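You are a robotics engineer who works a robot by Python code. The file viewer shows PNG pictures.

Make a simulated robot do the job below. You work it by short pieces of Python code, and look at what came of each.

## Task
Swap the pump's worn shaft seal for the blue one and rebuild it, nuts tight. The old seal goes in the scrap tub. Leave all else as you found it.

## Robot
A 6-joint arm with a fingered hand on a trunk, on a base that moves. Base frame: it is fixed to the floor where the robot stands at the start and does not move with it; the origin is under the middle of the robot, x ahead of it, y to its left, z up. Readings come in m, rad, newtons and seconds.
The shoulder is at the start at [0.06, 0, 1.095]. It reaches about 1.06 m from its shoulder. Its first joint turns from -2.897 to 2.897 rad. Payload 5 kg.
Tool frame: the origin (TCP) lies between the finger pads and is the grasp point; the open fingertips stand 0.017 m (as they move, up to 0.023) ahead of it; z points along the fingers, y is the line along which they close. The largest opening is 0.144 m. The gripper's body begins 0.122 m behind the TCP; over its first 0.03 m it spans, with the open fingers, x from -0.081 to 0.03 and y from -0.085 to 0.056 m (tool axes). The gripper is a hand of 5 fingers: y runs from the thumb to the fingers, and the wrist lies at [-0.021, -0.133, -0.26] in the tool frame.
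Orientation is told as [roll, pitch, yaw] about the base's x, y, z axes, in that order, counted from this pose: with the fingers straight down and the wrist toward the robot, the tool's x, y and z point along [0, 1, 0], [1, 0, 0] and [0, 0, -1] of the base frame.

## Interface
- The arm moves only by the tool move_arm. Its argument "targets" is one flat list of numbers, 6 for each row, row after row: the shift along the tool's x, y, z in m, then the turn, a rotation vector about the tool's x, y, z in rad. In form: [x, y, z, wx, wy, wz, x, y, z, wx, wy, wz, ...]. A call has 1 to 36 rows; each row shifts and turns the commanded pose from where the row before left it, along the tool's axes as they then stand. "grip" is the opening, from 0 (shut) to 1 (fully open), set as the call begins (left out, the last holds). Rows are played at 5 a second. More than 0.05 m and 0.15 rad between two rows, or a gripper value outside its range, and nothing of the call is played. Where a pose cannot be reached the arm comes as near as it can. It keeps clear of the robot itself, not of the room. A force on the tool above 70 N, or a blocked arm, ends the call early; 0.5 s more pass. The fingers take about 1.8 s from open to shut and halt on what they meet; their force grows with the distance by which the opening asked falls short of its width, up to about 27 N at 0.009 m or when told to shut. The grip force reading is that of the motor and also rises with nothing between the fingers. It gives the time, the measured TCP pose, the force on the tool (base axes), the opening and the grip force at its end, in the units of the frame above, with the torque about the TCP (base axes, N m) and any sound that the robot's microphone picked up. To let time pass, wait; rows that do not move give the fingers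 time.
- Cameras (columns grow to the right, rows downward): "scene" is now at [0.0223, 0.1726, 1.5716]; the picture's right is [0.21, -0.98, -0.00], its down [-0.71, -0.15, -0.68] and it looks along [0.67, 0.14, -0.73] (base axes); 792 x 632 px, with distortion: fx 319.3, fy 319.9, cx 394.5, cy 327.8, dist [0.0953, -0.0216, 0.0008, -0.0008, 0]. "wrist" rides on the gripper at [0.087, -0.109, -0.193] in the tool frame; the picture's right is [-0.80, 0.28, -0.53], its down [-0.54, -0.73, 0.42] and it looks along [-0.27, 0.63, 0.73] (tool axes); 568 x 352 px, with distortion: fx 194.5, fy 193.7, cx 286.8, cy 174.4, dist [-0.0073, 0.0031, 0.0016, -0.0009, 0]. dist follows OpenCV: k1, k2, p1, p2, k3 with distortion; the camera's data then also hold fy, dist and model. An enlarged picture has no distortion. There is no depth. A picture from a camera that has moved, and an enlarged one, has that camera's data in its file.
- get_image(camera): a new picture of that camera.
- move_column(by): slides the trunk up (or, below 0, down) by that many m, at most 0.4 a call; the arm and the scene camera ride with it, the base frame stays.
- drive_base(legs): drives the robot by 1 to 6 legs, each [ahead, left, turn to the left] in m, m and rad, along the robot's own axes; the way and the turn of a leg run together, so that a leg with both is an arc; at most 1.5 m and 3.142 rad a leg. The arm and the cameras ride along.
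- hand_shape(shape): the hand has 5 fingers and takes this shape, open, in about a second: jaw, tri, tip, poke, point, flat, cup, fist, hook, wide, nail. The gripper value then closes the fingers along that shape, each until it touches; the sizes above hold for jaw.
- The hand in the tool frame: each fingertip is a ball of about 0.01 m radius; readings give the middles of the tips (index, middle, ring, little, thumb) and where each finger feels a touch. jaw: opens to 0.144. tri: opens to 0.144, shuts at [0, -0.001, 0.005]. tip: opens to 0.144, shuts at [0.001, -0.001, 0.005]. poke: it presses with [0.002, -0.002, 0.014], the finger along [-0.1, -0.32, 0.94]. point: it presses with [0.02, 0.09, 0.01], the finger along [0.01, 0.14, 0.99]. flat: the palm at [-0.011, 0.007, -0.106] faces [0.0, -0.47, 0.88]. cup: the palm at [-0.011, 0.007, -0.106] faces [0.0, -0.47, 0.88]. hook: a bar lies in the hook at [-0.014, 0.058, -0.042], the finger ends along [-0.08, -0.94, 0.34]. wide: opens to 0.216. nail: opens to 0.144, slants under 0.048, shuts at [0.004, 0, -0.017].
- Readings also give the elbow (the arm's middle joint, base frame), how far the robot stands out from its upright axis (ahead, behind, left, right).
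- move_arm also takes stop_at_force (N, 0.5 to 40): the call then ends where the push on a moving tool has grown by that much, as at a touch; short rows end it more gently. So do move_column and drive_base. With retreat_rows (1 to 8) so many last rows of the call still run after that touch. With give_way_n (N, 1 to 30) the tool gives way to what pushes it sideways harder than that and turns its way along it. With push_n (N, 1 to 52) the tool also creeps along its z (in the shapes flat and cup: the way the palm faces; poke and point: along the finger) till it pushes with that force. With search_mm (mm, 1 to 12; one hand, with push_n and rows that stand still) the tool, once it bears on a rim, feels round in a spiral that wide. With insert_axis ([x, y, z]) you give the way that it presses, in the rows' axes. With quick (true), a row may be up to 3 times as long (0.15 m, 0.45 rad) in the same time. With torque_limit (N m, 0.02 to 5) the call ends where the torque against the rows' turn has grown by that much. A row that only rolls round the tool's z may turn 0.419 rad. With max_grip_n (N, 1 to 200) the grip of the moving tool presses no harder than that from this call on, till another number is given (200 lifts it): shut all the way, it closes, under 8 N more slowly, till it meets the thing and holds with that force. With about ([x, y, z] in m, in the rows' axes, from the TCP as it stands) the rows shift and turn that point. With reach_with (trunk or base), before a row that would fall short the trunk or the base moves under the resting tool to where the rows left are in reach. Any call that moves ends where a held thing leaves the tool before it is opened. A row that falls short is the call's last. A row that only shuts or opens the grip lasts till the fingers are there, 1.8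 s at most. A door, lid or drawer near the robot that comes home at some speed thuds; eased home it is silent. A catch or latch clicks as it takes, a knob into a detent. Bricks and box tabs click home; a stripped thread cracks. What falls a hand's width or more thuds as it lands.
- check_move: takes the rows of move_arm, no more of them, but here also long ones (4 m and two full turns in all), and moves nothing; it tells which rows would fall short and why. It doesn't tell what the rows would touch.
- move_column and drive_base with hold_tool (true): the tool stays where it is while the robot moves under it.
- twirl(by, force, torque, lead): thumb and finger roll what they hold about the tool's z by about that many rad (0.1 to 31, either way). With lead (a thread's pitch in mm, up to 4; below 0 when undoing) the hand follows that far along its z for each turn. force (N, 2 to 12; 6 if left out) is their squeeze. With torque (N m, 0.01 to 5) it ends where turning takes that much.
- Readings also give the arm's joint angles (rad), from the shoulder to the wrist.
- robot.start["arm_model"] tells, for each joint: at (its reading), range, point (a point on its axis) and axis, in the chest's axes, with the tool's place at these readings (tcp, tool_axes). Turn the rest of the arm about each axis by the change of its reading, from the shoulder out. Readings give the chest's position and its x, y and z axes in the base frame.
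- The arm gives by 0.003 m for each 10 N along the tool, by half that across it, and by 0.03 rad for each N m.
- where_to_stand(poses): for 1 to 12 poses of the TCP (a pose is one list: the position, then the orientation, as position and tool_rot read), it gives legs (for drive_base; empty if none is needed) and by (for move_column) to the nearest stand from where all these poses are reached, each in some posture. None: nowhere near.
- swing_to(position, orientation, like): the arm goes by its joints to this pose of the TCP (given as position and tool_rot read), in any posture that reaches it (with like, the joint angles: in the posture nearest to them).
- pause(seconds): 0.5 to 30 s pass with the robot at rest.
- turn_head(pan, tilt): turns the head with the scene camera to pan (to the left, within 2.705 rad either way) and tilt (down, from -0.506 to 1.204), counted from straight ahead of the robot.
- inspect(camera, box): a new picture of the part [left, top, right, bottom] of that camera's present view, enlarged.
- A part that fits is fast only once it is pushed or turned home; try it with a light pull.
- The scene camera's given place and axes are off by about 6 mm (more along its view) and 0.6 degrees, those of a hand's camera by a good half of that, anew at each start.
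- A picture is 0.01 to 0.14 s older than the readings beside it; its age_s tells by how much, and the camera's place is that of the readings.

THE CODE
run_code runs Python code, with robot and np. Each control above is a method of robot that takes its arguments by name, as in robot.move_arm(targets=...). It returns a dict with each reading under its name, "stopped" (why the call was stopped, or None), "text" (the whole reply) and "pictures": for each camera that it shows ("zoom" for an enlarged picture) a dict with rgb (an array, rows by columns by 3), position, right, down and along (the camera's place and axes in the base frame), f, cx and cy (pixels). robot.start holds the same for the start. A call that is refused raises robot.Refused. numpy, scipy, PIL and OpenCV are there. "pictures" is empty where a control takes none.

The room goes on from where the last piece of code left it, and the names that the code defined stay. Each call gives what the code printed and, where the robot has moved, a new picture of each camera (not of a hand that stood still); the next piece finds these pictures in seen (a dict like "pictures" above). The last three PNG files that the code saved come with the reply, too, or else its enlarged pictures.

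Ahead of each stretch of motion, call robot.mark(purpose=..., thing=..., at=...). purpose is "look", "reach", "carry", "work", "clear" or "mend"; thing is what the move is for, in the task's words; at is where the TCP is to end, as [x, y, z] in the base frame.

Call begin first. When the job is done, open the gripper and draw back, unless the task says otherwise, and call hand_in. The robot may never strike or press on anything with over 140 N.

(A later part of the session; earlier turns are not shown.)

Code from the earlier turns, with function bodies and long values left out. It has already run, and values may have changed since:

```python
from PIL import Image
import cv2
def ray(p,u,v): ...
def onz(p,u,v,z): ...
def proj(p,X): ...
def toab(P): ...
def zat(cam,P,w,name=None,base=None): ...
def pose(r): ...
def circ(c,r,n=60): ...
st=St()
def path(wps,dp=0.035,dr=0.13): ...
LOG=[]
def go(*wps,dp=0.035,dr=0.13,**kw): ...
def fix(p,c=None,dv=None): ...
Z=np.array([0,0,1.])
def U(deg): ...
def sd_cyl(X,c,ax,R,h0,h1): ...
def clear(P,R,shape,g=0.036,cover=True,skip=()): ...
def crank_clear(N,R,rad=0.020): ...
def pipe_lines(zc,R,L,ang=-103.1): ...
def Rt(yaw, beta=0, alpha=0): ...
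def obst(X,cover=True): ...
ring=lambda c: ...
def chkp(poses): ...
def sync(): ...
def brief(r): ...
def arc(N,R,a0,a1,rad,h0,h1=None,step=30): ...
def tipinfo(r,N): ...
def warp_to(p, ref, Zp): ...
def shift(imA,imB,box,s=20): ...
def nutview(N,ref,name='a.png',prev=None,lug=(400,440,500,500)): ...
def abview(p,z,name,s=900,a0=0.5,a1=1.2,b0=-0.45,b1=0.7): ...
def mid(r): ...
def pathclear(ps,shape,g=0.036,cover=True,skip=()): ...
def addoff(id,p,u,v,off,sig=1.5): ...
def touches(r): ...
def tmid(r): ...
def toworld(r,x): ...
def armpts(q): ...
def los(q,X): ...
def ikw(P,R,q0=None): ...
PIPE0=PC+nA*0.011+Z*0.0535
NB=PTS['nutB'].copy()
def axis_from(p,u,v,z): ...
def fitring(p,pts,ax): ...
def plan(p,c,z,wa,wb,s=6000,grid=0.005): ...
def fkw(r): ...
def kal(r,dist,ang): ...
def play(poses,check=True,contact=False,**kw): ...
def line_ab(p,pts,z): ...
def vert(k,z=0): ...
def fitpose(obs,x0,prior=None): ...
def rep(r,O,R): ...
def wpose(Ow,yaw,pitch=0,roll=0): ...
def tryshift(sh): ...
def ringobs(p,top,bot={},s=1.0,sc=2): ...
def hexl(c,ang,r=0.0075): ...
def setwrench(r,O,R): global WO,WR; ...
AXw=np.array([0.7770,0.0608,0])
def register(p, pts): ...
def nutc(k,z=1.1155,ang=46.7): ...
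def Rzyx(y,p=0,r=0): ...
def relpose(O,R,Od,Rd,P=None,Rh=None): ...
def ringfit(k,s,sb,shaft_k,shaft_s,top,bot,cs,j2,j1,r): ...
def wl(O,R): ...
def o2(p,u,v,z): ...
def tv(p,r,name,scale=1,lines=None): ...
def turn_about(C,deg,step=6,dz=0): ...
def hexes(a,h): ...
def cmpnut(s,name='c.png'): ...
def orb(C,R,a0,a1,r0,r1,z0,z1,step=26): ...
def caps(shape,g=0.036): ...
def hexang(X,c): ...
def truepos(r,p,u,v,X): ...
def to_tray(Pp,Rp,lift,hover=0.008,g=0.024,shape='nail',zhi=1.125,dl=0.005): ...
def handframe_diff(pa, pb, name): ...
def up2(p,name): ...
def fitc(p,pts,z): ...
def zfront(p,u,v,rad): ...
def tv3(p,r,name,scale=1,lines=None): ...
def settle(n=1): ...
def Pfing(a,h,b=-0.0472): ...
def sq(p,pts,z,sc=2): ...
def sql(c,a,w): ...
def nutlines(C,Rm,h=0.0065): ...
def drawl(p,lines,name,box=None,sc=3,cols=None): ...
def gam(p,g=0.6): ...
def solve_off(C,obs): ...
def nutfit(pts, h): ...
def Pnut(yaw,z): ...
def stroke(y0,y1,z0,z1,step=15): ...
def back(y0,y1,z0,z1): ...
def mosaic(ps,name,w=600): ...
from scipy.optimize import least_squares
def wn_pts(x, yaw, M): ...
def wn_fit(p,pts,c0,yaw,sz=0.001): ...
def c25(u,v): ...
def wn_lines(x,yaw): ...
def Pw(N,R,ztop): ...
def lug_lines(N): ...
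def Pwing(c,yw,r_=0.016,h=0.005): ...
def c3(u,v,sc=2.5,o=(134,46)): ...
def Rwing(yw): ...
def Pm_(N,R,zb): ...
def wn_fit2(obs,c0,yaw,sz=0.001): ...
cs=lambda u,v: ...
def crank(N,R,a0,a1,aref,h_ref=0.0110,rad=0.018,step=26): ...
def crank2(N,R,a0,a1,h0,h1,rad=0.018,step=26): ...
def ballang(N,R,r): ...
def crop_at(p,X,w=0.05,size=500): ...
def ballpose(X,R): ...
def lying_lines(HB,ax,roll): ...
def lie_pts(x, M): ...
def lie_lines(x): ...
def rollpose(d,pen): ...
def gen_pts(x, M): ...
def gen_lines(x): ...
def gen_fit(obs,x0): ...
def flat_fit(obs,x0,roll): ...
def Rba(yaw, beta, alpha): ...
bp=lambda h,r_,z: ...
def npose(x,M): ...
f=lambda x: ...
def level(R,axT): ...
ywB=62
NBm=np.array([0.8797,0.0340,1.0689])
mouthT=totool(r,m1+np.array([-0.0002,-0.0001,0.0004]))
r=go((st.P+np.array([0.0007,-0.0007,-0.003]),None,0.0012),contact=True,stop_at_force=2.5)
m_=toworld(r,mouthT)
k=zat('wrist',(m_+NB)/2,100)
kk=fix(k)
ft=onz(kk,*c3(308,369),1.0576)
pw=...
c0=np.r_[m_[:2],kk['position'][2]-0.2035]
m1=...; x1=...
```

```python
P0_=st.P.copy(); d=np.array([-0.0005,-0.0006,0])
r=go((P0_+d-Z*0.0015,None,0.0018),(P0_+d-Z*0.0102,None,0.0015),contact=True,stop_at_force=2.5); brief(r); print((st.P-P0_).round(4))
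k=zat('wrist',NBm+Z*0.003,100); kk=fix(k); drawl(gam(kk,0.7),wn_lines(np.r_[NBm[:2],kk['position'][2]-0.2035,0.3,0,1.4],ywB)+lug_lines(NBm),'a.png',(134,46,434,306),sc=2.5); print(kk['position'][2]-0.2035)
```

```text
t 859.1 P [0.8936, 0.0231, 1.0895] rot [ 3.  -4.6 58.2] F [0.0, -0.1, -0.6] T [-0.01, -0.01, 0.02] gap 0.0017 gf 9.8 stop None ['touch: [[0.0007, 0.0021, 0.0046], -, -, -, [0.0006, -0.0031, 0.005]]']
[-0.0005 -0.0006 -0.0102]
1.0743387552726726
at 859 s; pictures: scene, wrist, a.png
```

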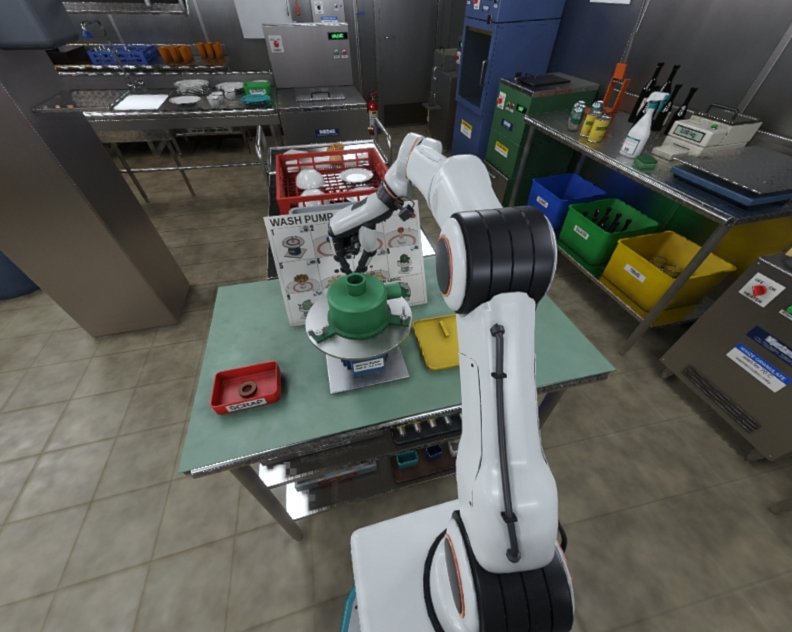

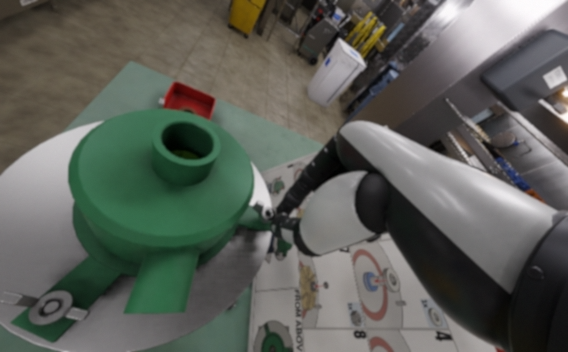

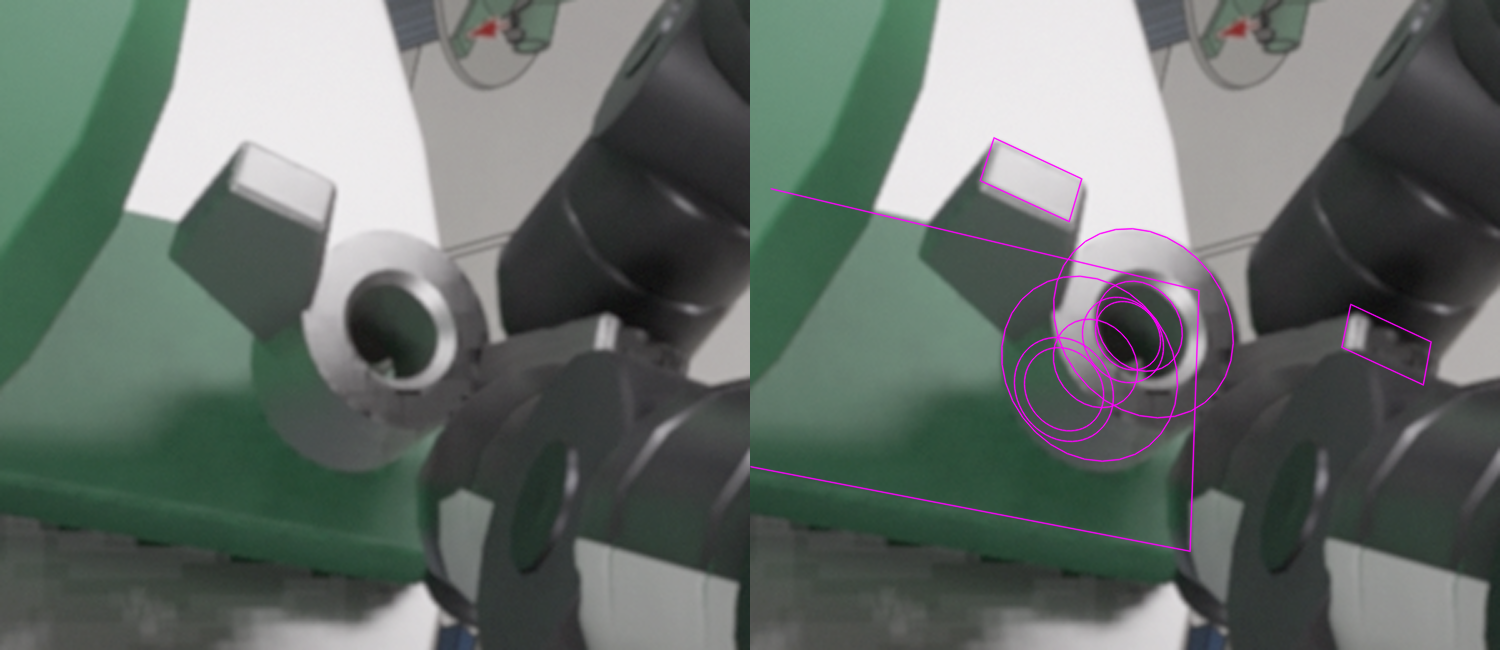

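```python
NB=np.array([0.8799,0.0342,1.0689]); RC=Rt(70,4); a0=63
Ps=ballpose(NB+0.0185*U(a0)+Z*0.0105,RC)
robot.mark(purpose='clear',thing='third wing nut',at=[float(x) for x in st.P+Z*0.03])
r=play([(st.P,st.R)]*3,grip=0.024/0.144,contact=True); brief(r)
Pm1=st.P+Z*0.03; Pup=Ps+Z*0.075
ps=path([(Pm1,None,0.010),(Pup,RC,0.025)])
print(chkp(ps),pathclear(ps[2:],'tip',0.024),clear(Pup,RC,'tip',0.144),clear(Pup,RC,'point'),clear(Ps,RC,'point',skip=('plate',)))
robot.mark(purpose='reach',thing='third wing nut',at=[float(x) for x in Ps])
r=play(ps); brief(r)
k=zat('wrist',NB+Z*0.005,100); kk=fix(k); drawl(gam(kk,0.7),wn_lines(np.r_[NB[:2],1.074,0,0,1.4],ywB)+lug_lines(NB)[:1],'a.png',(134,46,434,306),sc=2.5)
```

```text
t 861.1 P [0.8936, 0.023, 1.0897] rot [ 3.  -4.6 58.2] F [1.1, -0.5, 0.1] T [0.02, 0.01, 0.0] gap 0.0237 gf 0.0 stop None ['mean force: [0.03, -0.1, -0.12]']
every row is in reach (0.0393, 'cover') (0.0541, 'cover') (0.0419, 'cover') (0.0294, 'cover')
t 863.3 P [0.8762, -0.0402, 1.1555] rot [ 3.8 -0.1 69.8] F [-0.1, 0.2, 0.6] T [-0.04, -0.02, -0.01] gap 0.0238 gf 0.0 stop None []
at 863 s; pictures: scene, wrist, a.png
```

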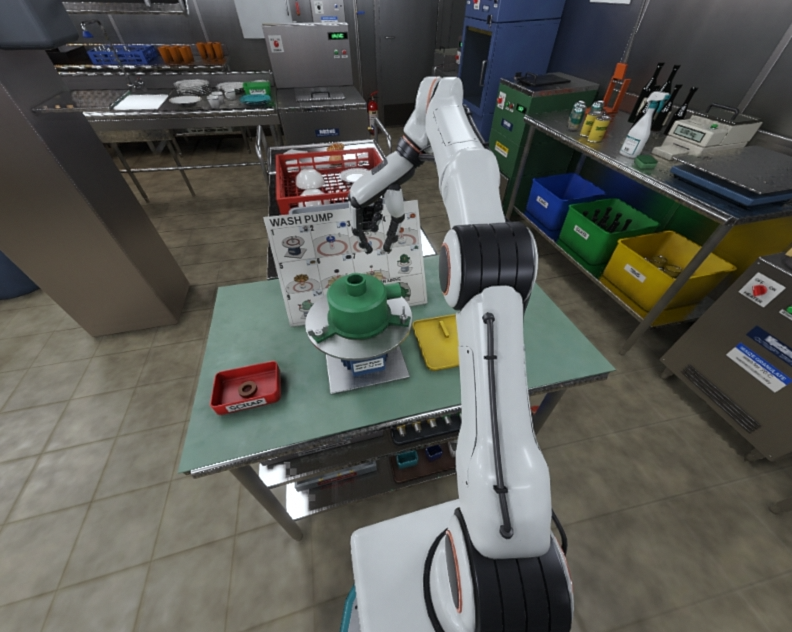

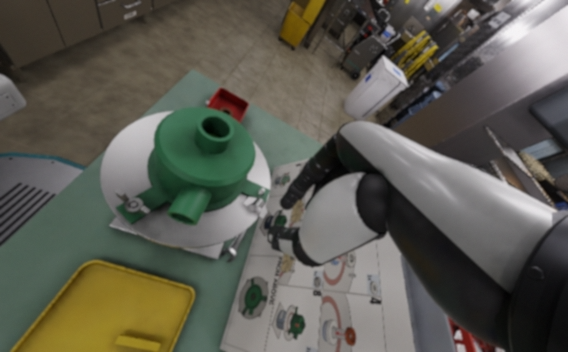

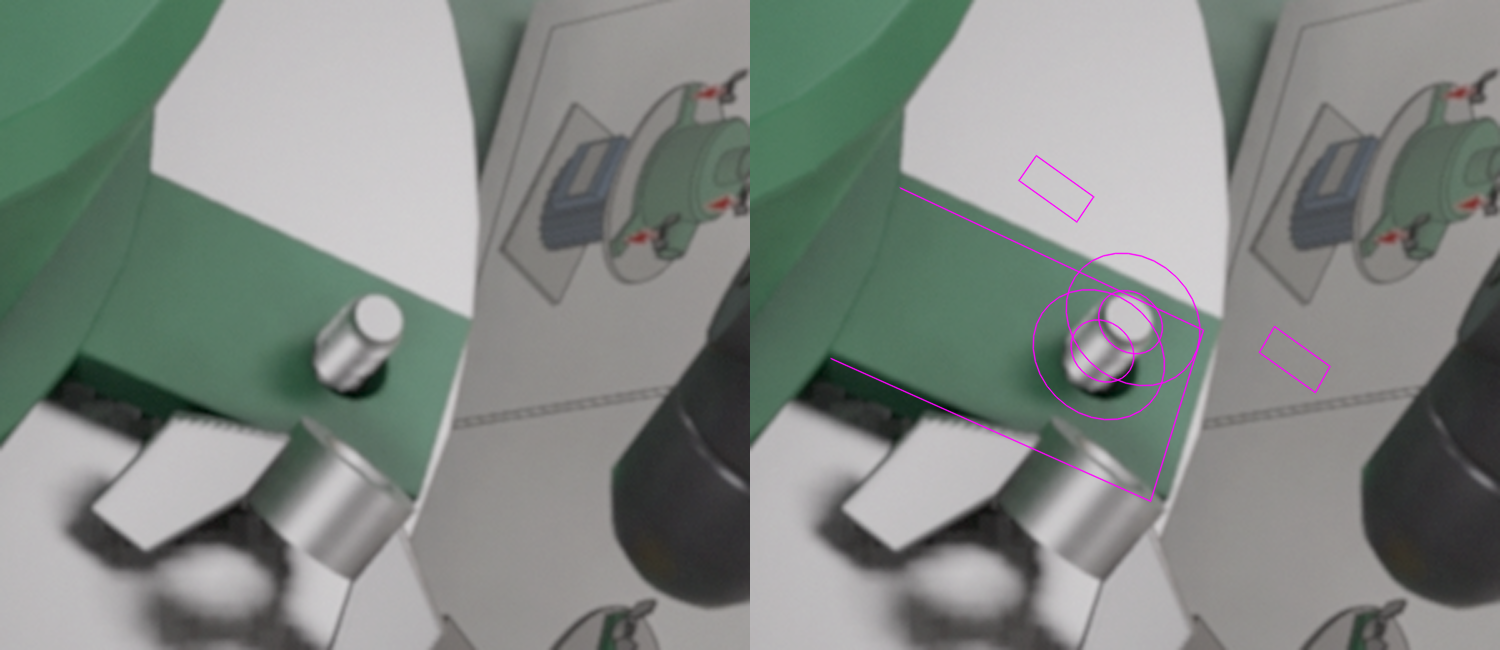

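```python
ims=[]
for L in LOG[-4:]:
    print(L['time'],list(L['pictures'].keys()),[l for l in L['text'].split('\n') if 'sound' in l or 'heard' in l or 'thud' in l])
    if 'wrist' in L['pictures']:
        p=L['pictures']['wrist']; ims.append(cv2.resize(gam(p,0.7)['rgb'][175:255,225:305],None,fx=5,fy=5,interpolation=cv2.INTER_CUBIC))
if ims: Image.fromarray(np.hstack(ims)).save('a.png')
k=zat('wrist',NB+np.array([0,-0.025,-0.012]),90); kk=fix(k); Image.fromarray(gam(k,0.8)['rgb']).resize((1420,880),Image.BICUBIC).save('b.png')
s_=zat('scene',NB+np.array([0,-0.025,-0.012]),70); Image.fromarray(gam(s_,0.8)['rgb']).save('c.png')
print(LOG[-1]['text'])
```

```text
857.3 [] []
859.1 [] []
861.1 [] []
863.3 [] []
time: 863.3
position: [0.8762, -0.0402, 1.1555]
tool_rot: [0.066, -0.001, 1.218]
ft_force: [-0.1, 0.2, 0.6]
ft_torque: [-0.04, -0.02, -0.01]
finger_gap: 0.0238
grasp_force: 0.0
shape: tip
fingertips: [[0.0013, 0.0221, 0.0062], [-0.0119, -0.0046, -0.0669], [-0.0342, -0.0098, -0.0781], [-0.0516, -0.0118, -0.0877], [-0.0002, -0.0234, 0.004]]
joint angles: [0.188, 0.695, 0.0, 0.794, -0.093, 2.145, -2.281]
elbow: [0.4911, -0.0162, 1.345]
joints allow a turn about the tool's z of: [3.316, -0.175]
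trunk travel left (down, up): [-0.504, 0.086]
robot x, y, heading: [0.2036, 0.1058, -0.232]
stands out: [0.79, 0.319, 0.319, 0.319]
chest position: [0.2031, 0.1063, 1.0946]
chest axes: [[0.9732, -0.2299, -0.0015], [0.2299, 0.9732, -0.0002], [0.0015, -0.0001, 1.0]]
head pan, tilt: [-0.248, 0.799]
at 863 s; pictures: b.png, c.png
```

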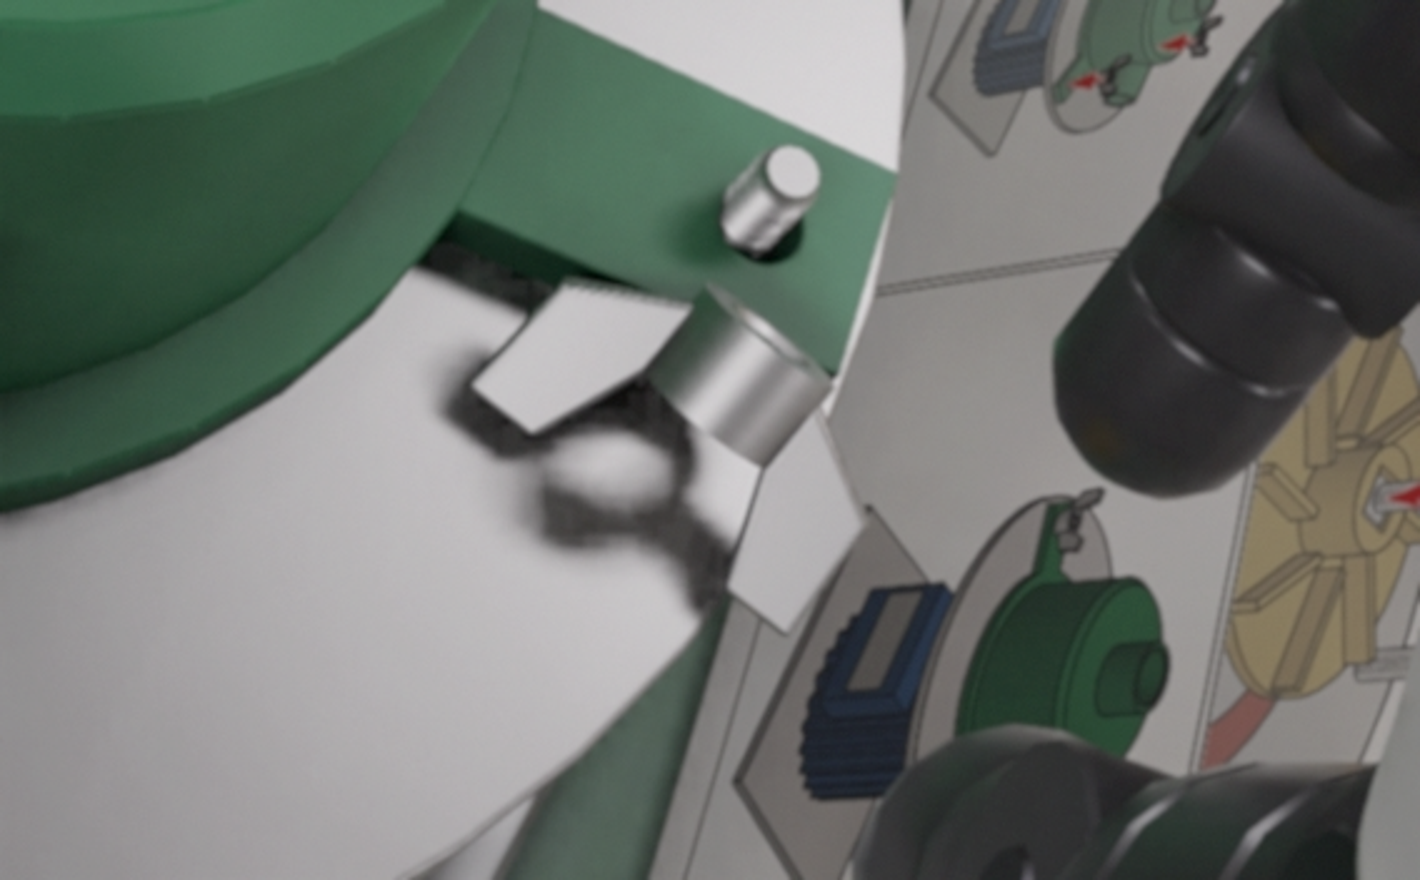

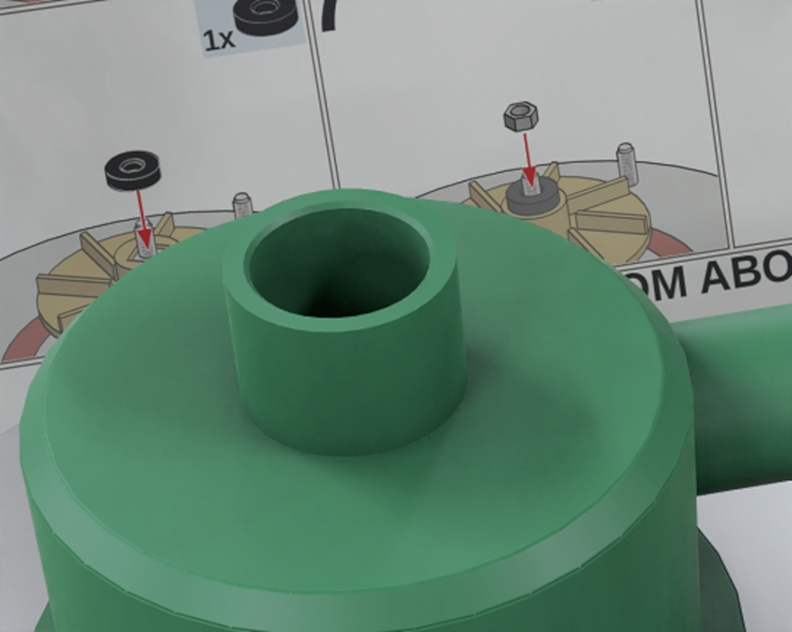

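```python
for L in LOG[-40:]:
    print(L['time'],L['position'],np.degrees(L['tool_rot']).round(0),L['finger_gap'],L['grasp_force'],L['ft_force'],L['shape'],(L['stopped'] or '')[:30])
c5=lambda u,v: ((u+.5)/2.5-.5,(v+.5)/2.5-.5)
o,d=ray(kk,*c5(792,172)); print(o,d, onz(kk,*c5(792,172),1.070), onz(kk,*c5(755,221),1.0576))
def tri2(o1,p1,o2,d2):
    d1=p1-o1; d1/=np.linalg.norm(d1); d2=d2/np.linalg.norm(d2); t=np.linalg.lstsq(np.c_[d1,-d2],o2-o1,rcond=None)[0]; return (o1+t[0]*d1).round(4),(o2+t[1]*d2).round(4)
print(tri2(np.array([0.762,-0.0377,1.3077]),np.array([0.8794,0.0341,1.07]),o,d))
print(tri2(np.array([0.7599,-0.0399,1.2912]),np.array([0.8796,0.0345,1.0576]),*ray(kk,*c5(755,221))))
```

```text
761.2 [0.719, 0.268, 1.0713] [ -0.  -0. -85.] 0.0 0.1 [-9.8, -1.8, 1.8] point stopped in row 6: the force on
762.8 [0.7114, 0.2671, 1.1108] [ -0.   0. -83.] 0.1362 0.1 [-0.6, 0.1, 0.3] point 
767.9 [0.6345, -0.0493, 1.1031] [ 0. -0. -5.] 0.1362 0.0 [0.2, 0.0, -1.1] point 
775.5 [0.6043, -0.0333, 1.0767] [-0. -0. -6.] 0.1362 0.1 [-0.5, -2.7, -1.2] point 
780.2 [0.6307, -0.0179, 1.0739] [ 0.  0. -5.] 0.0001 0.0 [-2.5, 1.6, -0.8] point 
784.6 [0.6049, -0.0338, 1.0741] [-0. -0. -8.] 0.1362 0.0 [-1.0, -6.8, -0.7] point stopped in row 18: the force o
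786.7 [0.6044, -0.0296, 1.0746] [ -1.  -0. -11.] 0.0001 0.1 [-7.9, -10.0, 0.0] point stopped in row 7: the force on
788.0 [0.6026, -0.0373, 1.1131] [-1. -0. -9.] 0.0001 0.0 [-1.0, 0.3, -0.2] point 
792.2 [0.5471, -0.3703, 0.9381] [ 0.  0. -9.] 0.0001 0.0 [-0.4, 0.7, -0.6] point 
795.0 [0.5448, -0.3701, 0.925] [ 0.  0. -9.] 0.1364 0.1 [0.0, -0.6, 1.2] point stopped in row 10: the force o
796.5 [0.5557, -0.374, 0.9243] [ 0.  0. -9.] 0.0002 0.0 [-0.3, 0.3, -0.2] point 
799.0 [0.5836, -0.3771, 0.9555] [-0.  0. -9.] 0.0002 0.1 [-1.0, 0.4, 0.1] point 
800.4 [0.5314, -0.3685, 0.9317] [  0.   0. -10.] 0.0002 0.1 [0.1, -0.1, -0.6] point 
802.6 [0.5314, -0.3683, 0.9263] [  0.  -0. -10.] 0.1365 0.0 [-0.2, -1.3, 2.0] point stopped in row 8: the force on
804.7 [0.5497, -0.3707, 0.9272] [  0.   0. -10.] 0.1365 0.0 [0.5, 0.0, -0.2] point 
805.8 [0.5369, -0.3726, 0.9309] [  0.   0. -10.] 0.1365 0.1 [-0.2, -0.3, 0.2] point 
807.9 [0.5359, -0.3735, 0.9251] [  0.  -0. -10.] 0.0001 0.1 [-0.2, -0.4, 0.9] point stopped in row 8: the force on
810.1 [0.5797, -0.3818, 0.9566] [  0.   0. -10.] 0.1363 0.0 [0.0, -0.3, -0.3] point 
811.9 [0.5223, -0.3767, 0.9223] [-0.  0. -5.] 0.1363 0.2 [0.1, -0.3, 0.6] point 
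813.8 [0.546, -0.3775, 0.9242] [-0.  0. -5.] 0.1363 0.0 [0.4, -0.3, -0.7] point 
816.1 [0.5515, -0.3989, 0.914] [-0. -0. -5.] 0.0 0.2 [0.3, 0.1, 2.3] point 
820.7 [0.6413, -0.3686, 0.9729] [ -0.  13. -90.] 0.0 0.0 [0.1, 0.1, -0.6] point 
824.2 [0.6434, -0.3681, 0.9104] [ -0.  13. -89.] 0.0448 0.1 [0.1, 0.1, 0.2] nail 
825.9 [0.6391, -0.3685, 0.9023] [ -0.  13. -89.] 0.0446 0.0 [-0.8, -0.5, 2.0] nail stopped in row 6: the force on
827.6 [0.6404, -0.3683, 0.9011] [ -0.  13. -89.] 0.0367 5.8 [1.2, 0.4, 1.8] nail 
829.5 [0.6384, -0.3686, 0.9161] [ -0.  13. -89.] 0.0364 6.4 [-0.2, -0.1, 0.4] nail 
832.0 [0.6277, -0.4174, 0.9241] [-60.   4. -89.] 0.0364 5.7 [0.2, -0.7, -0.6] nail 
834.0 [0.6268, -0.418, 0.9162] [-60.   4. -89.] 0.0364 6.1 [0.1, 0.7, 1.3] nail stopped in row 7: the force on
835.7 [0.6267, -0.4181, 0.9162] [-60.   4. -89.] 0.0522 0.1 [-0.5, 0.0, -0.5] nail 
839.9 [0.6402, -0.4349, 0.9901] [ 0. -4. -5.] 0.0706 0.0 [0.9, -0.3, 0.4] nail 
843.5 [0.6431, -0.4321, 0.9472] [ 0. -4. -5.] 0.0239 0.1 [-0.7, -0.2, -0.2] tip 
845.1 [0.6376, -0.4337, 0.9202] [-0. -4. -5.] 0.0231 0.1 [-0.6, -0.1, -0.3] tip 
847.0 [0.6402, -0.4338, 0.9228] [-0. -4. -5.] 0.0014 10.4 [0.7, -0.2, 0.6] tip 
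848.7 [0.6404, -0.4351, 0.9515] [-0. -4. -5.] 0.0014 10.3 [-0.6, -0.3, 0.3] tip 
854.7 [0.8943, 0.0292, 1.1169] [ 3. -5. 58.] 0.0022 9.8 [0.0, -0.2, -0.4] tip 
856.4 [0.8926, 0.0258, 1.1028] [ 3. -5. 58.] 0.0022 10.2 [0.0, 0.7, -0.3] tip 
857.3 [0.8937, 0.0247, 1.1003] [ 3. -5. 58.] 0.0017 10.1 [-0.1, -0.9, -0.9] tip 
859.1 [0.8936, 0.0231, 1.0895] [ 3. -5. 58.] 0.0017 9.8 [0.0, -0.1, -0.6] tip 
861.1 [0.8936, 0.023, 1.0897] [ 3. -5. 58.] 0.0237 0.0 [1.1, -0.5, 0.1] tip 
863.3 [0.8762, -0.0402, 1.1555] [ 4. -0. 70.] 0.0238 0.0 [-0.1, 0.2, 0.6] tip 
[ 0.7678 -0.1158  1.3554] [ 0.3299  0.4437 -0.8332] [0.8808 0.0361 1.07  ] [0.8815 0.0356 1.0576]
(array([0.8774, 0.0329, 1.074 ]), array([0.8789, 0.0335, 1.0749]))
(array([0.8804, 0.035 , 1.056 ]), array([0.8818, 0.0359, 1.057 ]))
at 863 s; pictures: none, as the robot has not moved
```

```python
t_=0.00215
M=np.array([[.0214,.0096,t_],[.0214,.024,t_],[.0133,.024,t_],[-.0214,.0096,t_],[-.0214,.024,t_],[-.0133,.024,t_],[0,0,0],[0,.011,0]])
uv=np.array([c5(*q) for q in [(566,280),(472,385),(533,435),(866,525),(786,635),(728,590),(770,335),(705,420)]])
def fitn(x0):
    def f(x):
        low=gen_pts(x,np.array([[.0214,.024,-t_],[.0133,.024,-t_]]))[:,2].min()
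        ax=gen_pts(x,np.array([[0,0,0],[0,1.,0]])); ax=ax[0]-ax[1]; v=x[:3]-kk['position']; v/=np.linalg.norm(v)
        return np.r_[(proj(kk,gen_pts(x,M))-uv).ravel(),(low-1.0496)/0.0003,(ax@v+0.06)/0.02]
    return least_squares(f,x0,x_scale=[.001]*3+[1]*3)
for ro in (-20,0,20):
    s=fitn(np.r_[0.885,0.02,1.066,61,-35,ro]); print(s.x.round(4),s.cost.round(1))
print(s.fun.round(1)); xP=s.x
Q=gen_pts(xP,np.r_[M,[[0.0088,0,0],[0,0,-.0088],[0,.011,-.0088]]]); 
for q in Q: print(q.round(4),np.round(toab(q),4),'r',np.linalg.norm((q-AXw)[:2]).round(4),'h',(q[2]-1.0496).round(4))
drawl(gam(kk,0.8),gen_lines(xP)+lug_lines(np.array([0.881,0.0355,1.07]))[:2]+[circ(np.r_[AXw[:2],1.0496],0.125),circ(np.r_[AXw[:2],1.0496],0.075)],'a.png',(130,40,430,310),sc=2.5)
```

```text
[  0.8798   0.0172   1.0692  60.4527 -33.5016 -15.3982] 14.2
[  0.8817   0.0191   1.0643  58.7432 -33.4346   1.5812] 9.7
[  0.8817   0.0191   1.0643  58.7432 -33.4346   1.5814] 9.7
[-1.7  0.8  0.5  1.  -0.1 -0.   1.1  1.6 -1.  -0.2 -1.  -0.7  1.1 -0.1  1.  -2.4 -0.1  0.8]
[0.8585 0.022  1.0613] [0.8312 0.216 ] r 0.0903 h 0.0117
[0.8523 0.0118 1.0534] [0.8274 0.2046] r 0.0898 h 0.0038
[0.8593 0.0077 1.0532] [0.8352 0.2022] r 0.0979 h 0.0036
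[0.8954 0.0004 1.0603] [0.872  0.2033] r 0.1329 h 0.0107
[ 0.8892 -0.0099  1.0524] [0.8683 0.1919] r 0.1326 h 0.0028
[ 0.8822 -0.0058  1.0526] [0.8606 0.1943] r 0.1245 h 0.003
[0.8817 0.0191 1.0643] [0.8544 0.2184] r 0.1127 h 0.0147
[0.8769 0.0112 1.0582] [0.8516 0.2097] r 0.1115 h 0.0086
[0.8741 0.0235 1.0645] [0.846 0.221] r 0.104 h 0.0149
[0.884  0.0234 1.0569] [0.8557 0.2231] r 0.1134 h 0.0073
[0.8792 0.0155 1.0509] [0.8528 0.2144] r 0.1118 h 0.0013
at 863 s; pictures: a.png
```

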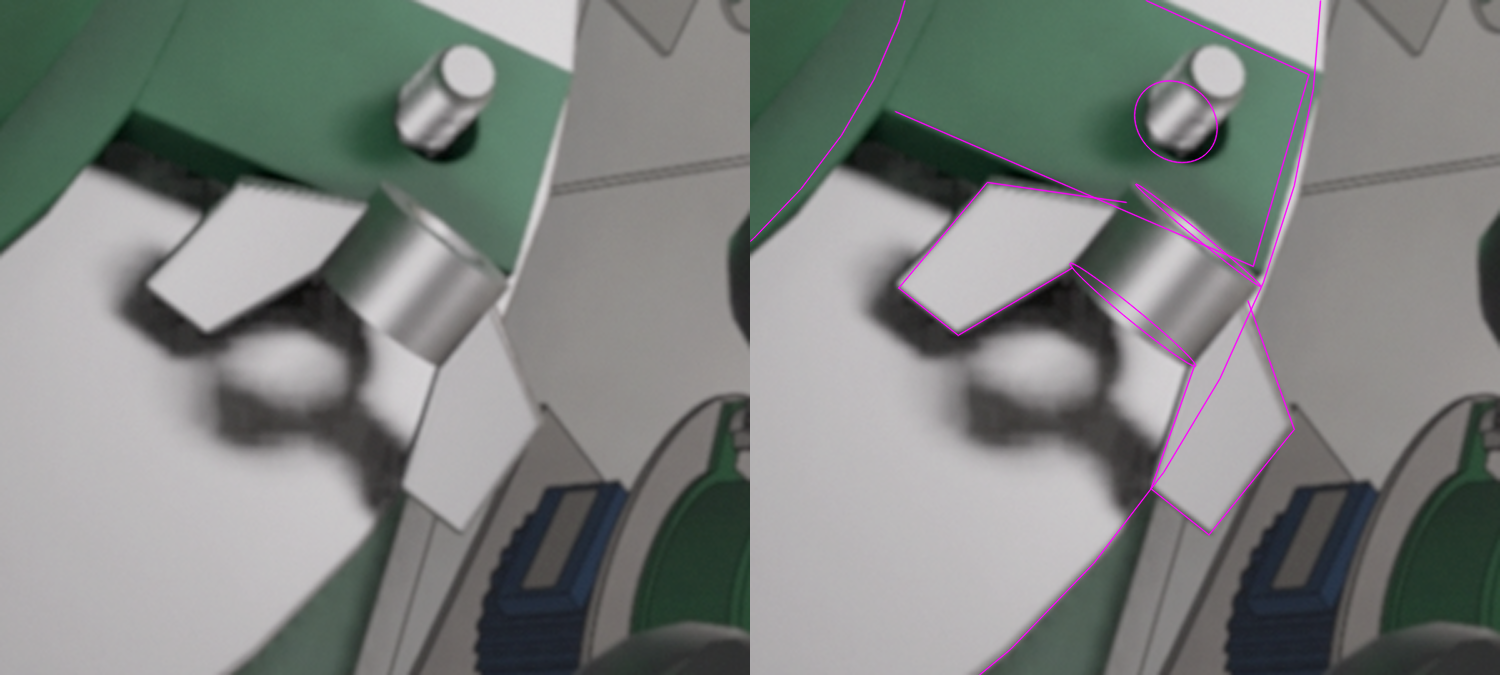

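```python
g_=robot.get_image(camera='wrist'); print([k_ for k_ in g_.keys()]); print(g_['text'][:600])
POLY=np.array([(0.0085,0.002),(0.0214,0.0096),(0.0214,0.024),(0.0133,0.024),(0.0085,0.011)])
def sd_poly(p,V):
    d=np.inf; ins=True
    for a,b in zip(V,np.roll(V,-1,0)):
        e=b-a; t=np.clip((p-a)@e/(e@e),0,1); d=min(d,np.linalg.norm(p-a-t*e)); ins&=(e[0]*(p-a)[1]-e[1]*(p-a)[0])>0
    return -d if ins else d
def sd_nut(x,X):
    B=gen_pts(x,np.eye(3))-x[:3]; q=B@(X-x[:3])
    dr=np.hypot(q[0],q[2])-0.009; dh=max(-q[1],q[1]-0.011); hub=np.hypot(max(dr,0),max(dh,0))+min(max(dr,dh),0)
    d2=sd_poly(np.array([abs(q[0]),q[1]]),POLY); dn=abs(q[2])-0.00215; w=np.hypot(max(d2,0),max(dn,0))+min(max(d2,dn),0)
    return hub,w
hb=1.0496+0.015
s=least_squares(lambda y:np.array(sd_nut(xP,np.r_[y,hb]))-0.0095,gen_pts(xP,[[-0.018,-0.002,0]])[0][:2],x_scale=.001); Bc=np.r_[s.x,hb]; print('contact ball',Bc.round(4),np.round(toab(Bc),4))
IB=np.array([0.0013,0.0221,0.0062]); TB=np.array([-0.0002,-0.0234,0.004])
Rp=Rt(55,3,0); dirp=U(205)
B0=Bc-0.004*dirp
for t in (0,0.015,0.03,0.04):
    P=B0+t*dirp-Rp@IB; T=P+Rp@TB; print(t,P.round(4),clear(P,Rp,'tip',0.024,skip=('plate',)),clear(P,Rp,'tip',0.024),'thumb r',np.linalg.norm((T-AXw)[:2]).round(4),(T[2]-1.0496).round(4),np.round(sd_nut(xP,T-t*dirp),4))
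print(PIPE0, pose(st.r)[0], st.P)
```

```text
['stopped', 'text', 'taken', 'pictures']
taken
contact ball [0.8989 0.0134 1.0646] [0.8725 0.2168]
0 [ 0.8912 -0.0039  1.0707] (0.0462, 'motor') (0.0067, 'plate') thumb r 0.1311 0.0171 [0.0283 0.0223]
0.015 [ 0.8776 -0.0103  1.0707] (0.0406, 'motor') (0.0057, 'plate') thumb r 0.1255 0.0171 [0.0283 0.0223]
0.03 [ 0.864  -0.0166  1.0707] (0.0326, 'motor') (0.0057, 'plate') thumb r 0.1214 0.0171 [0.0283 0.0223]
0.04 [ 0.855  -0.0208  1.0707] (0.0269, 'cover') (0.0057, 'plate') thumb r 0.1197 0.0171 [0.0283 0.0223]
[0.7875 0.058  1.102 ] [ 0.8762 -0.0402  1.1555] [ 0.8762 -0.0401  1.1548]
at 863 s; pictures: none, as the robot has not moved
```

```python
p0=robot.start['pictures']['wrist']; Ps0,Rs0=pose(robot.start)
def camM(p):
    M=np.stack([p['right'],p['down'],p['along']],1); U_,_,Vt=np.linalg.svd(M); return U_@Vt
CT=Rs0.T@(np.array(p0['position'])-Ps0); CR=Rs0.T@camM(p0); print(CT)
def camtcp(p=None):
    p=p or robot.get_image(camera='wrist')['pictures']['wrist']
    R=camM(p)@CR.T; return np.array(p['position'])-R@CT,R
print(camtcp()[0],pose(st.r)[0])
Ph=B0+Z*0.022-Rp@IB
robot.mark(purpose='mend',thing='toppled wing nut',at=[float(x) for x in B0-Rp@IB])
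r=go((Ph+Z*0.015,Rp,0.02),(Ph,Rp,0.005)); brief(r)
k=zat('wrist',xP[:3]+np.array([0,-0.008,0]),100); kk=fix(k); Pc,Rc=camtcp(); print(Pc,(Pc-Ph).round(4))
bl=Pc+Rc@IB
drawl(gam(kk,0.8),gen_lines(xP)+lug_lines(np.array([0.881,0.0355,1.07]))[:2]+[circ(np.r_[AXw[:2],1.0496],0.125),circ(np.r_[bl[:2],hb],0.0095)],'a.png',(134,46,434,306),sc=2.5)
```

```text
[ 0.088  -0.1091 -0.1949]
[ 0.8771 -0.0388  1.1553] [ 0.8762 -0.0402  1.1555]
t 865.0 P [0.8909, -0.0047, 1.0934] rot [ 3.2  0.1 55.1] F [0.1, -0.3, 0.0] T [0.01, 0.06, 0.08] gap 0.0238 gf 0.1 stop None []
[ 0.8926 -0.0037  1.0923] [ 0.0014  0.0002 -0.0004]
at 865 s; pictures: scene, wrist, a.png
```

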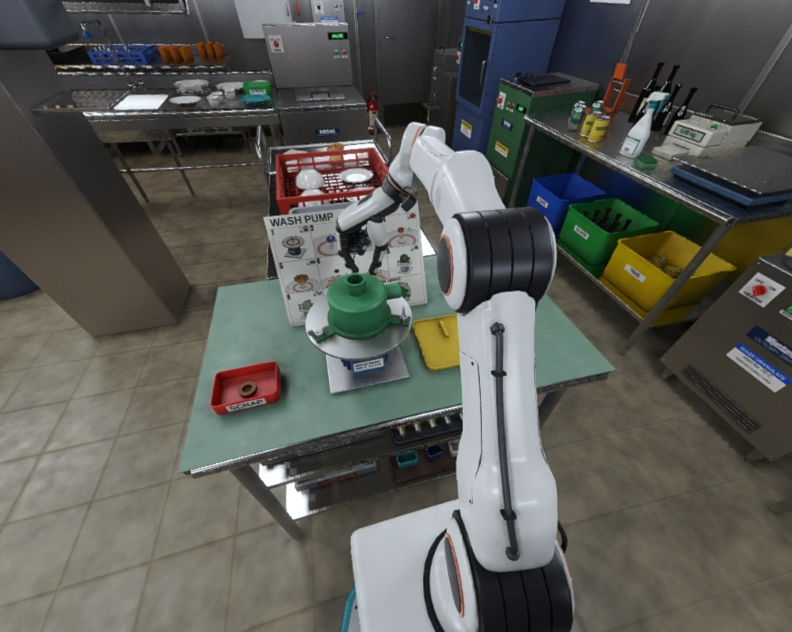

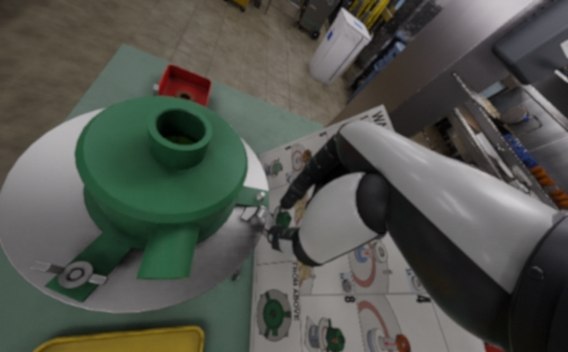

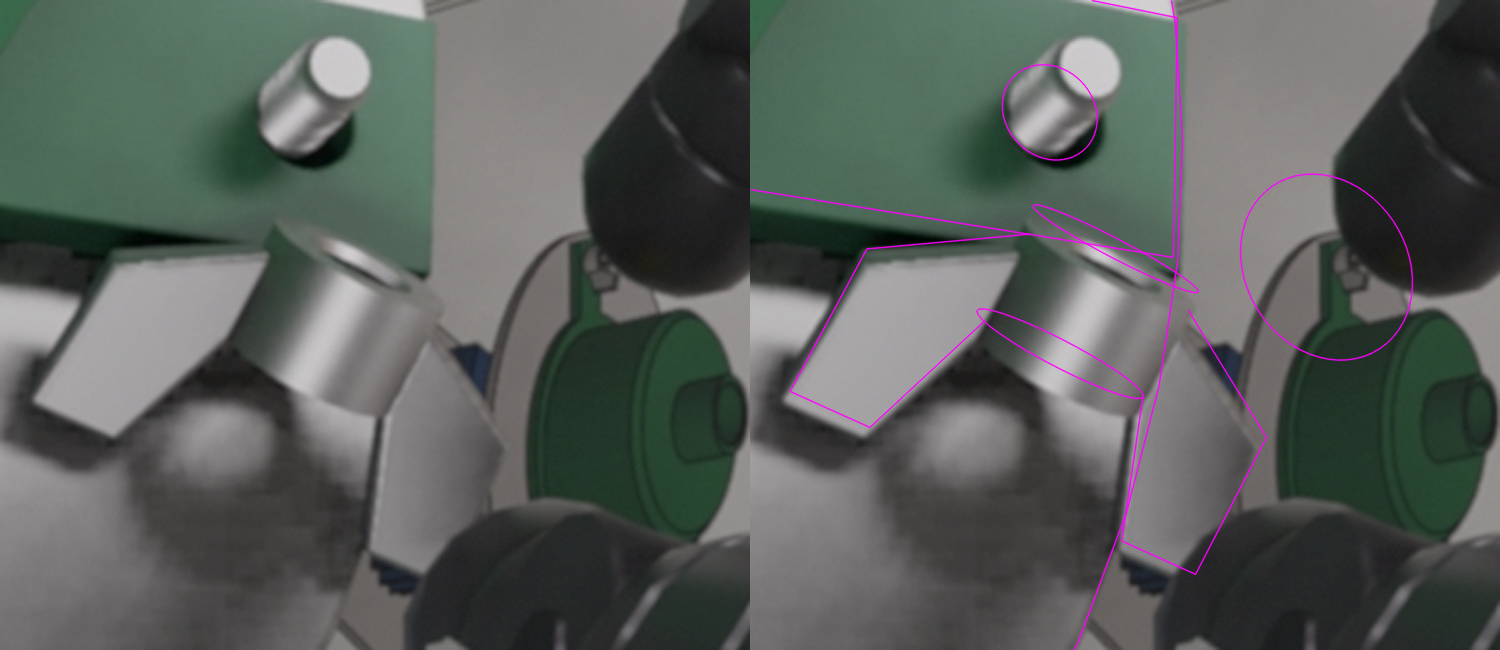

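```python
c_old=gen_pts(xP,[[0,0.0055,0]])[0]; uv0=proj(kk,c_old)[0]; dN=onz(kk,uv0[0]-7/2.5,uv0[1]+12/2.5,c_old[2])-c_old; print(dN.round(4))
xP[:3]+=dN; Bc=Bc+dN
e=(Pc+pose(r)[0])/2-st.P; print(e.round(4))
Pb=lambda t,dz=0: Bc+t*dirp+Z*dz-Rp@IB-e
r=go((Pb(-0.004,0.006),Rp,0.006),(Pb(-0.003),Rp,0.003),(Pb(0.011),Rp,0.0022),contact=True,stop_at_force=4); brief(r)
x2=xP.copy(); x2[:3]+=0.011*dirp
k=zat('wrist',x2[:3]+np.array([0,-0.008,0]),110); kk=fix(k); Pc,Rc=camtcp(); bl=Pc+Rc@IB; print(bl.round(4),(toworld(r,IB)).round(4))
drawl(gam(kk,0.8),gen_lines(x2)+lug_lines(np.array([0.881,0.0355,1.07]))[:2]+[circ(np.r_[AXw[:2],1.0496],0.125)],'a.png',(134,46,434,306),sc=2.5)
```

```text
[-0.0009 -0.0011  0.    ]
[ 0.0008  0.0003 -0.0004]
t 868.0 P [0.8768, -0.011, 1.0706] rot [ 3.2  0.  55. ] F [0.8, 0.3, -0.3] T [0.06, -0.01, -0.02] gap 0.0238 gf 0.2 stop None []
[0.8892 0.008  1.0637] [0.8881 0.008  1.0645]
at 868 s; pictures: scene, wrist, a.png
```

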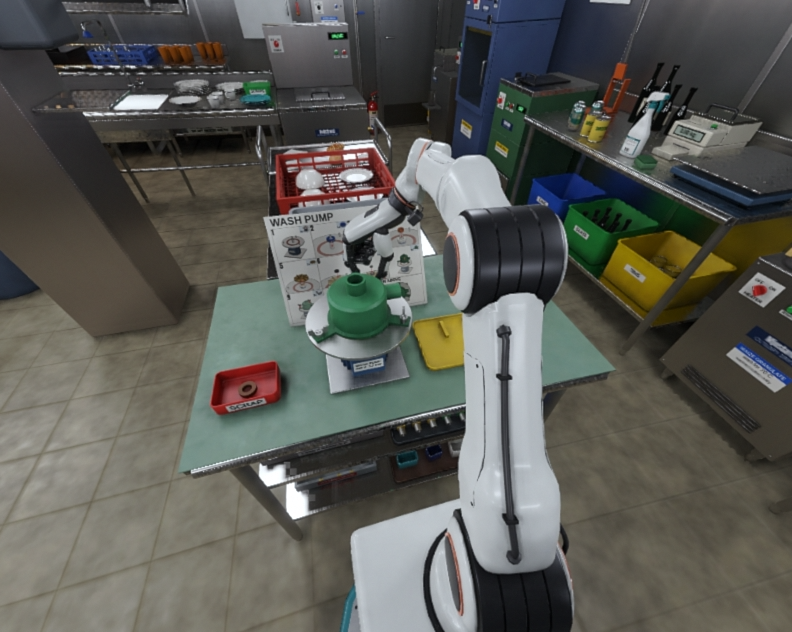

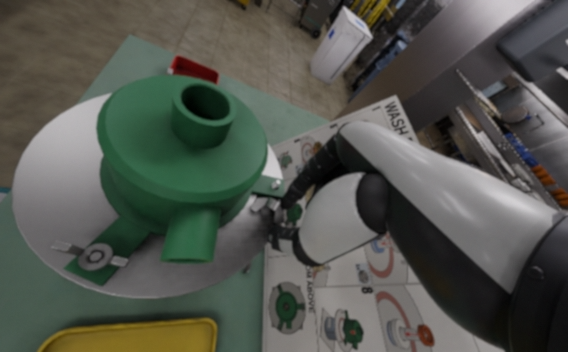

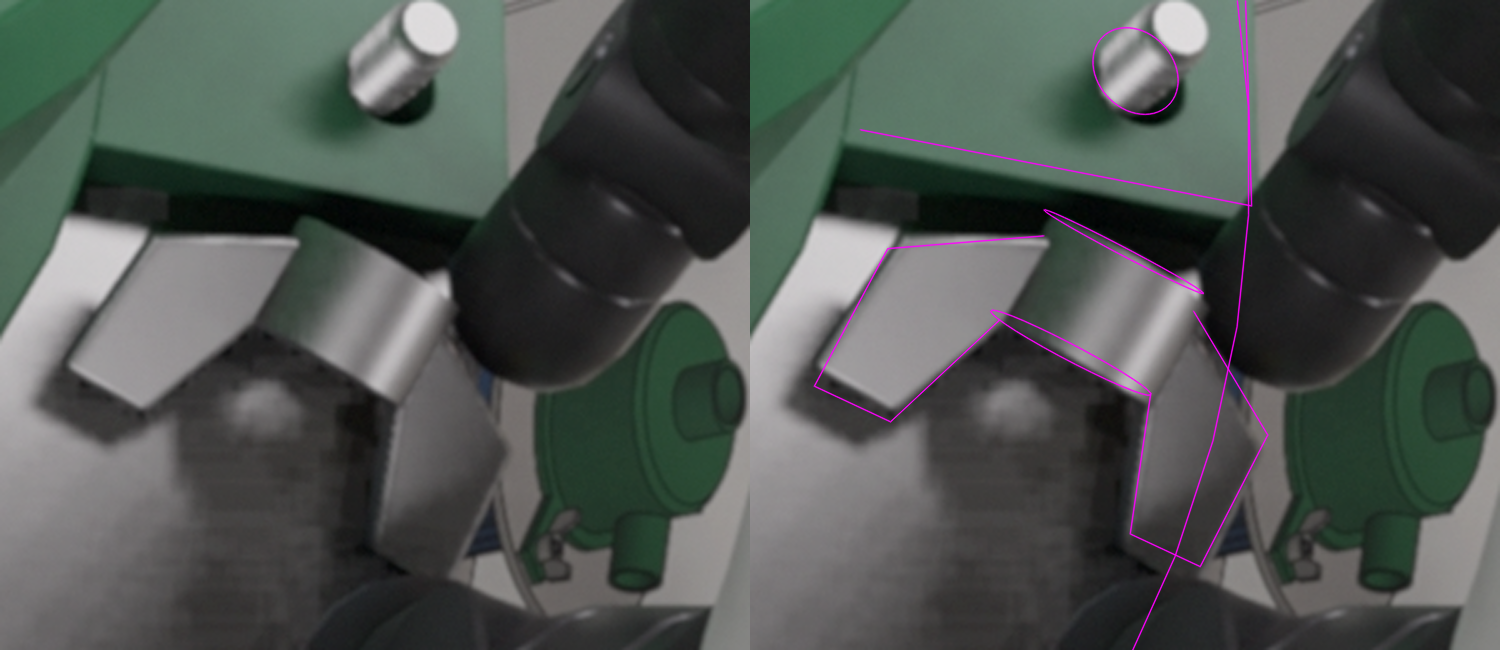

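```python
d2=U(218)*0.022
r=go((st.P+d2-Z*0.0003,Rp,0.003),contact=True,stop_at_force=4); brief(r)
x2[:3]+=d2; x2[2]=1.0496+0.0128; x2[4]=-27; x2[3]=53
k=zat('wrist',x2[:3]+np.array([0,-0.008,0]),120); kk=fix(k); Pc,Rc=camtcp(); bl=Pc+Rc@IB; print(bl.round(4),(toworld(r,IB)).round(4))
drawl(gam(kk,0.8),gen_lines(x2)+lug_lines(np.array([0.881,0.0355,1.07]))[:2]+[circ(np.r_[AXw[:2],1.0496],0.125),circ(np.r_[AXw[:2],1.0496],0.078)],'a.png',(134,46,434,306),sc=2.5)
```

```text
t 870.0 P [0.8593, -0.0253, 1.069] rot [ 3.2  0.  55. ] F [1.4, -0.5, -1.0] T [-0.02, 0.01, 0.02] gap 0.0238 gf 0.1 stop None ['touch: [[0.0099, 0.0195, 0.008], -, -, -, -]']
[ 0.8711 -0.0076  1.0632] [ 0.8706 -0.0063  1.0629]
at 870 s; pictures: scene, wrist, a.png
```

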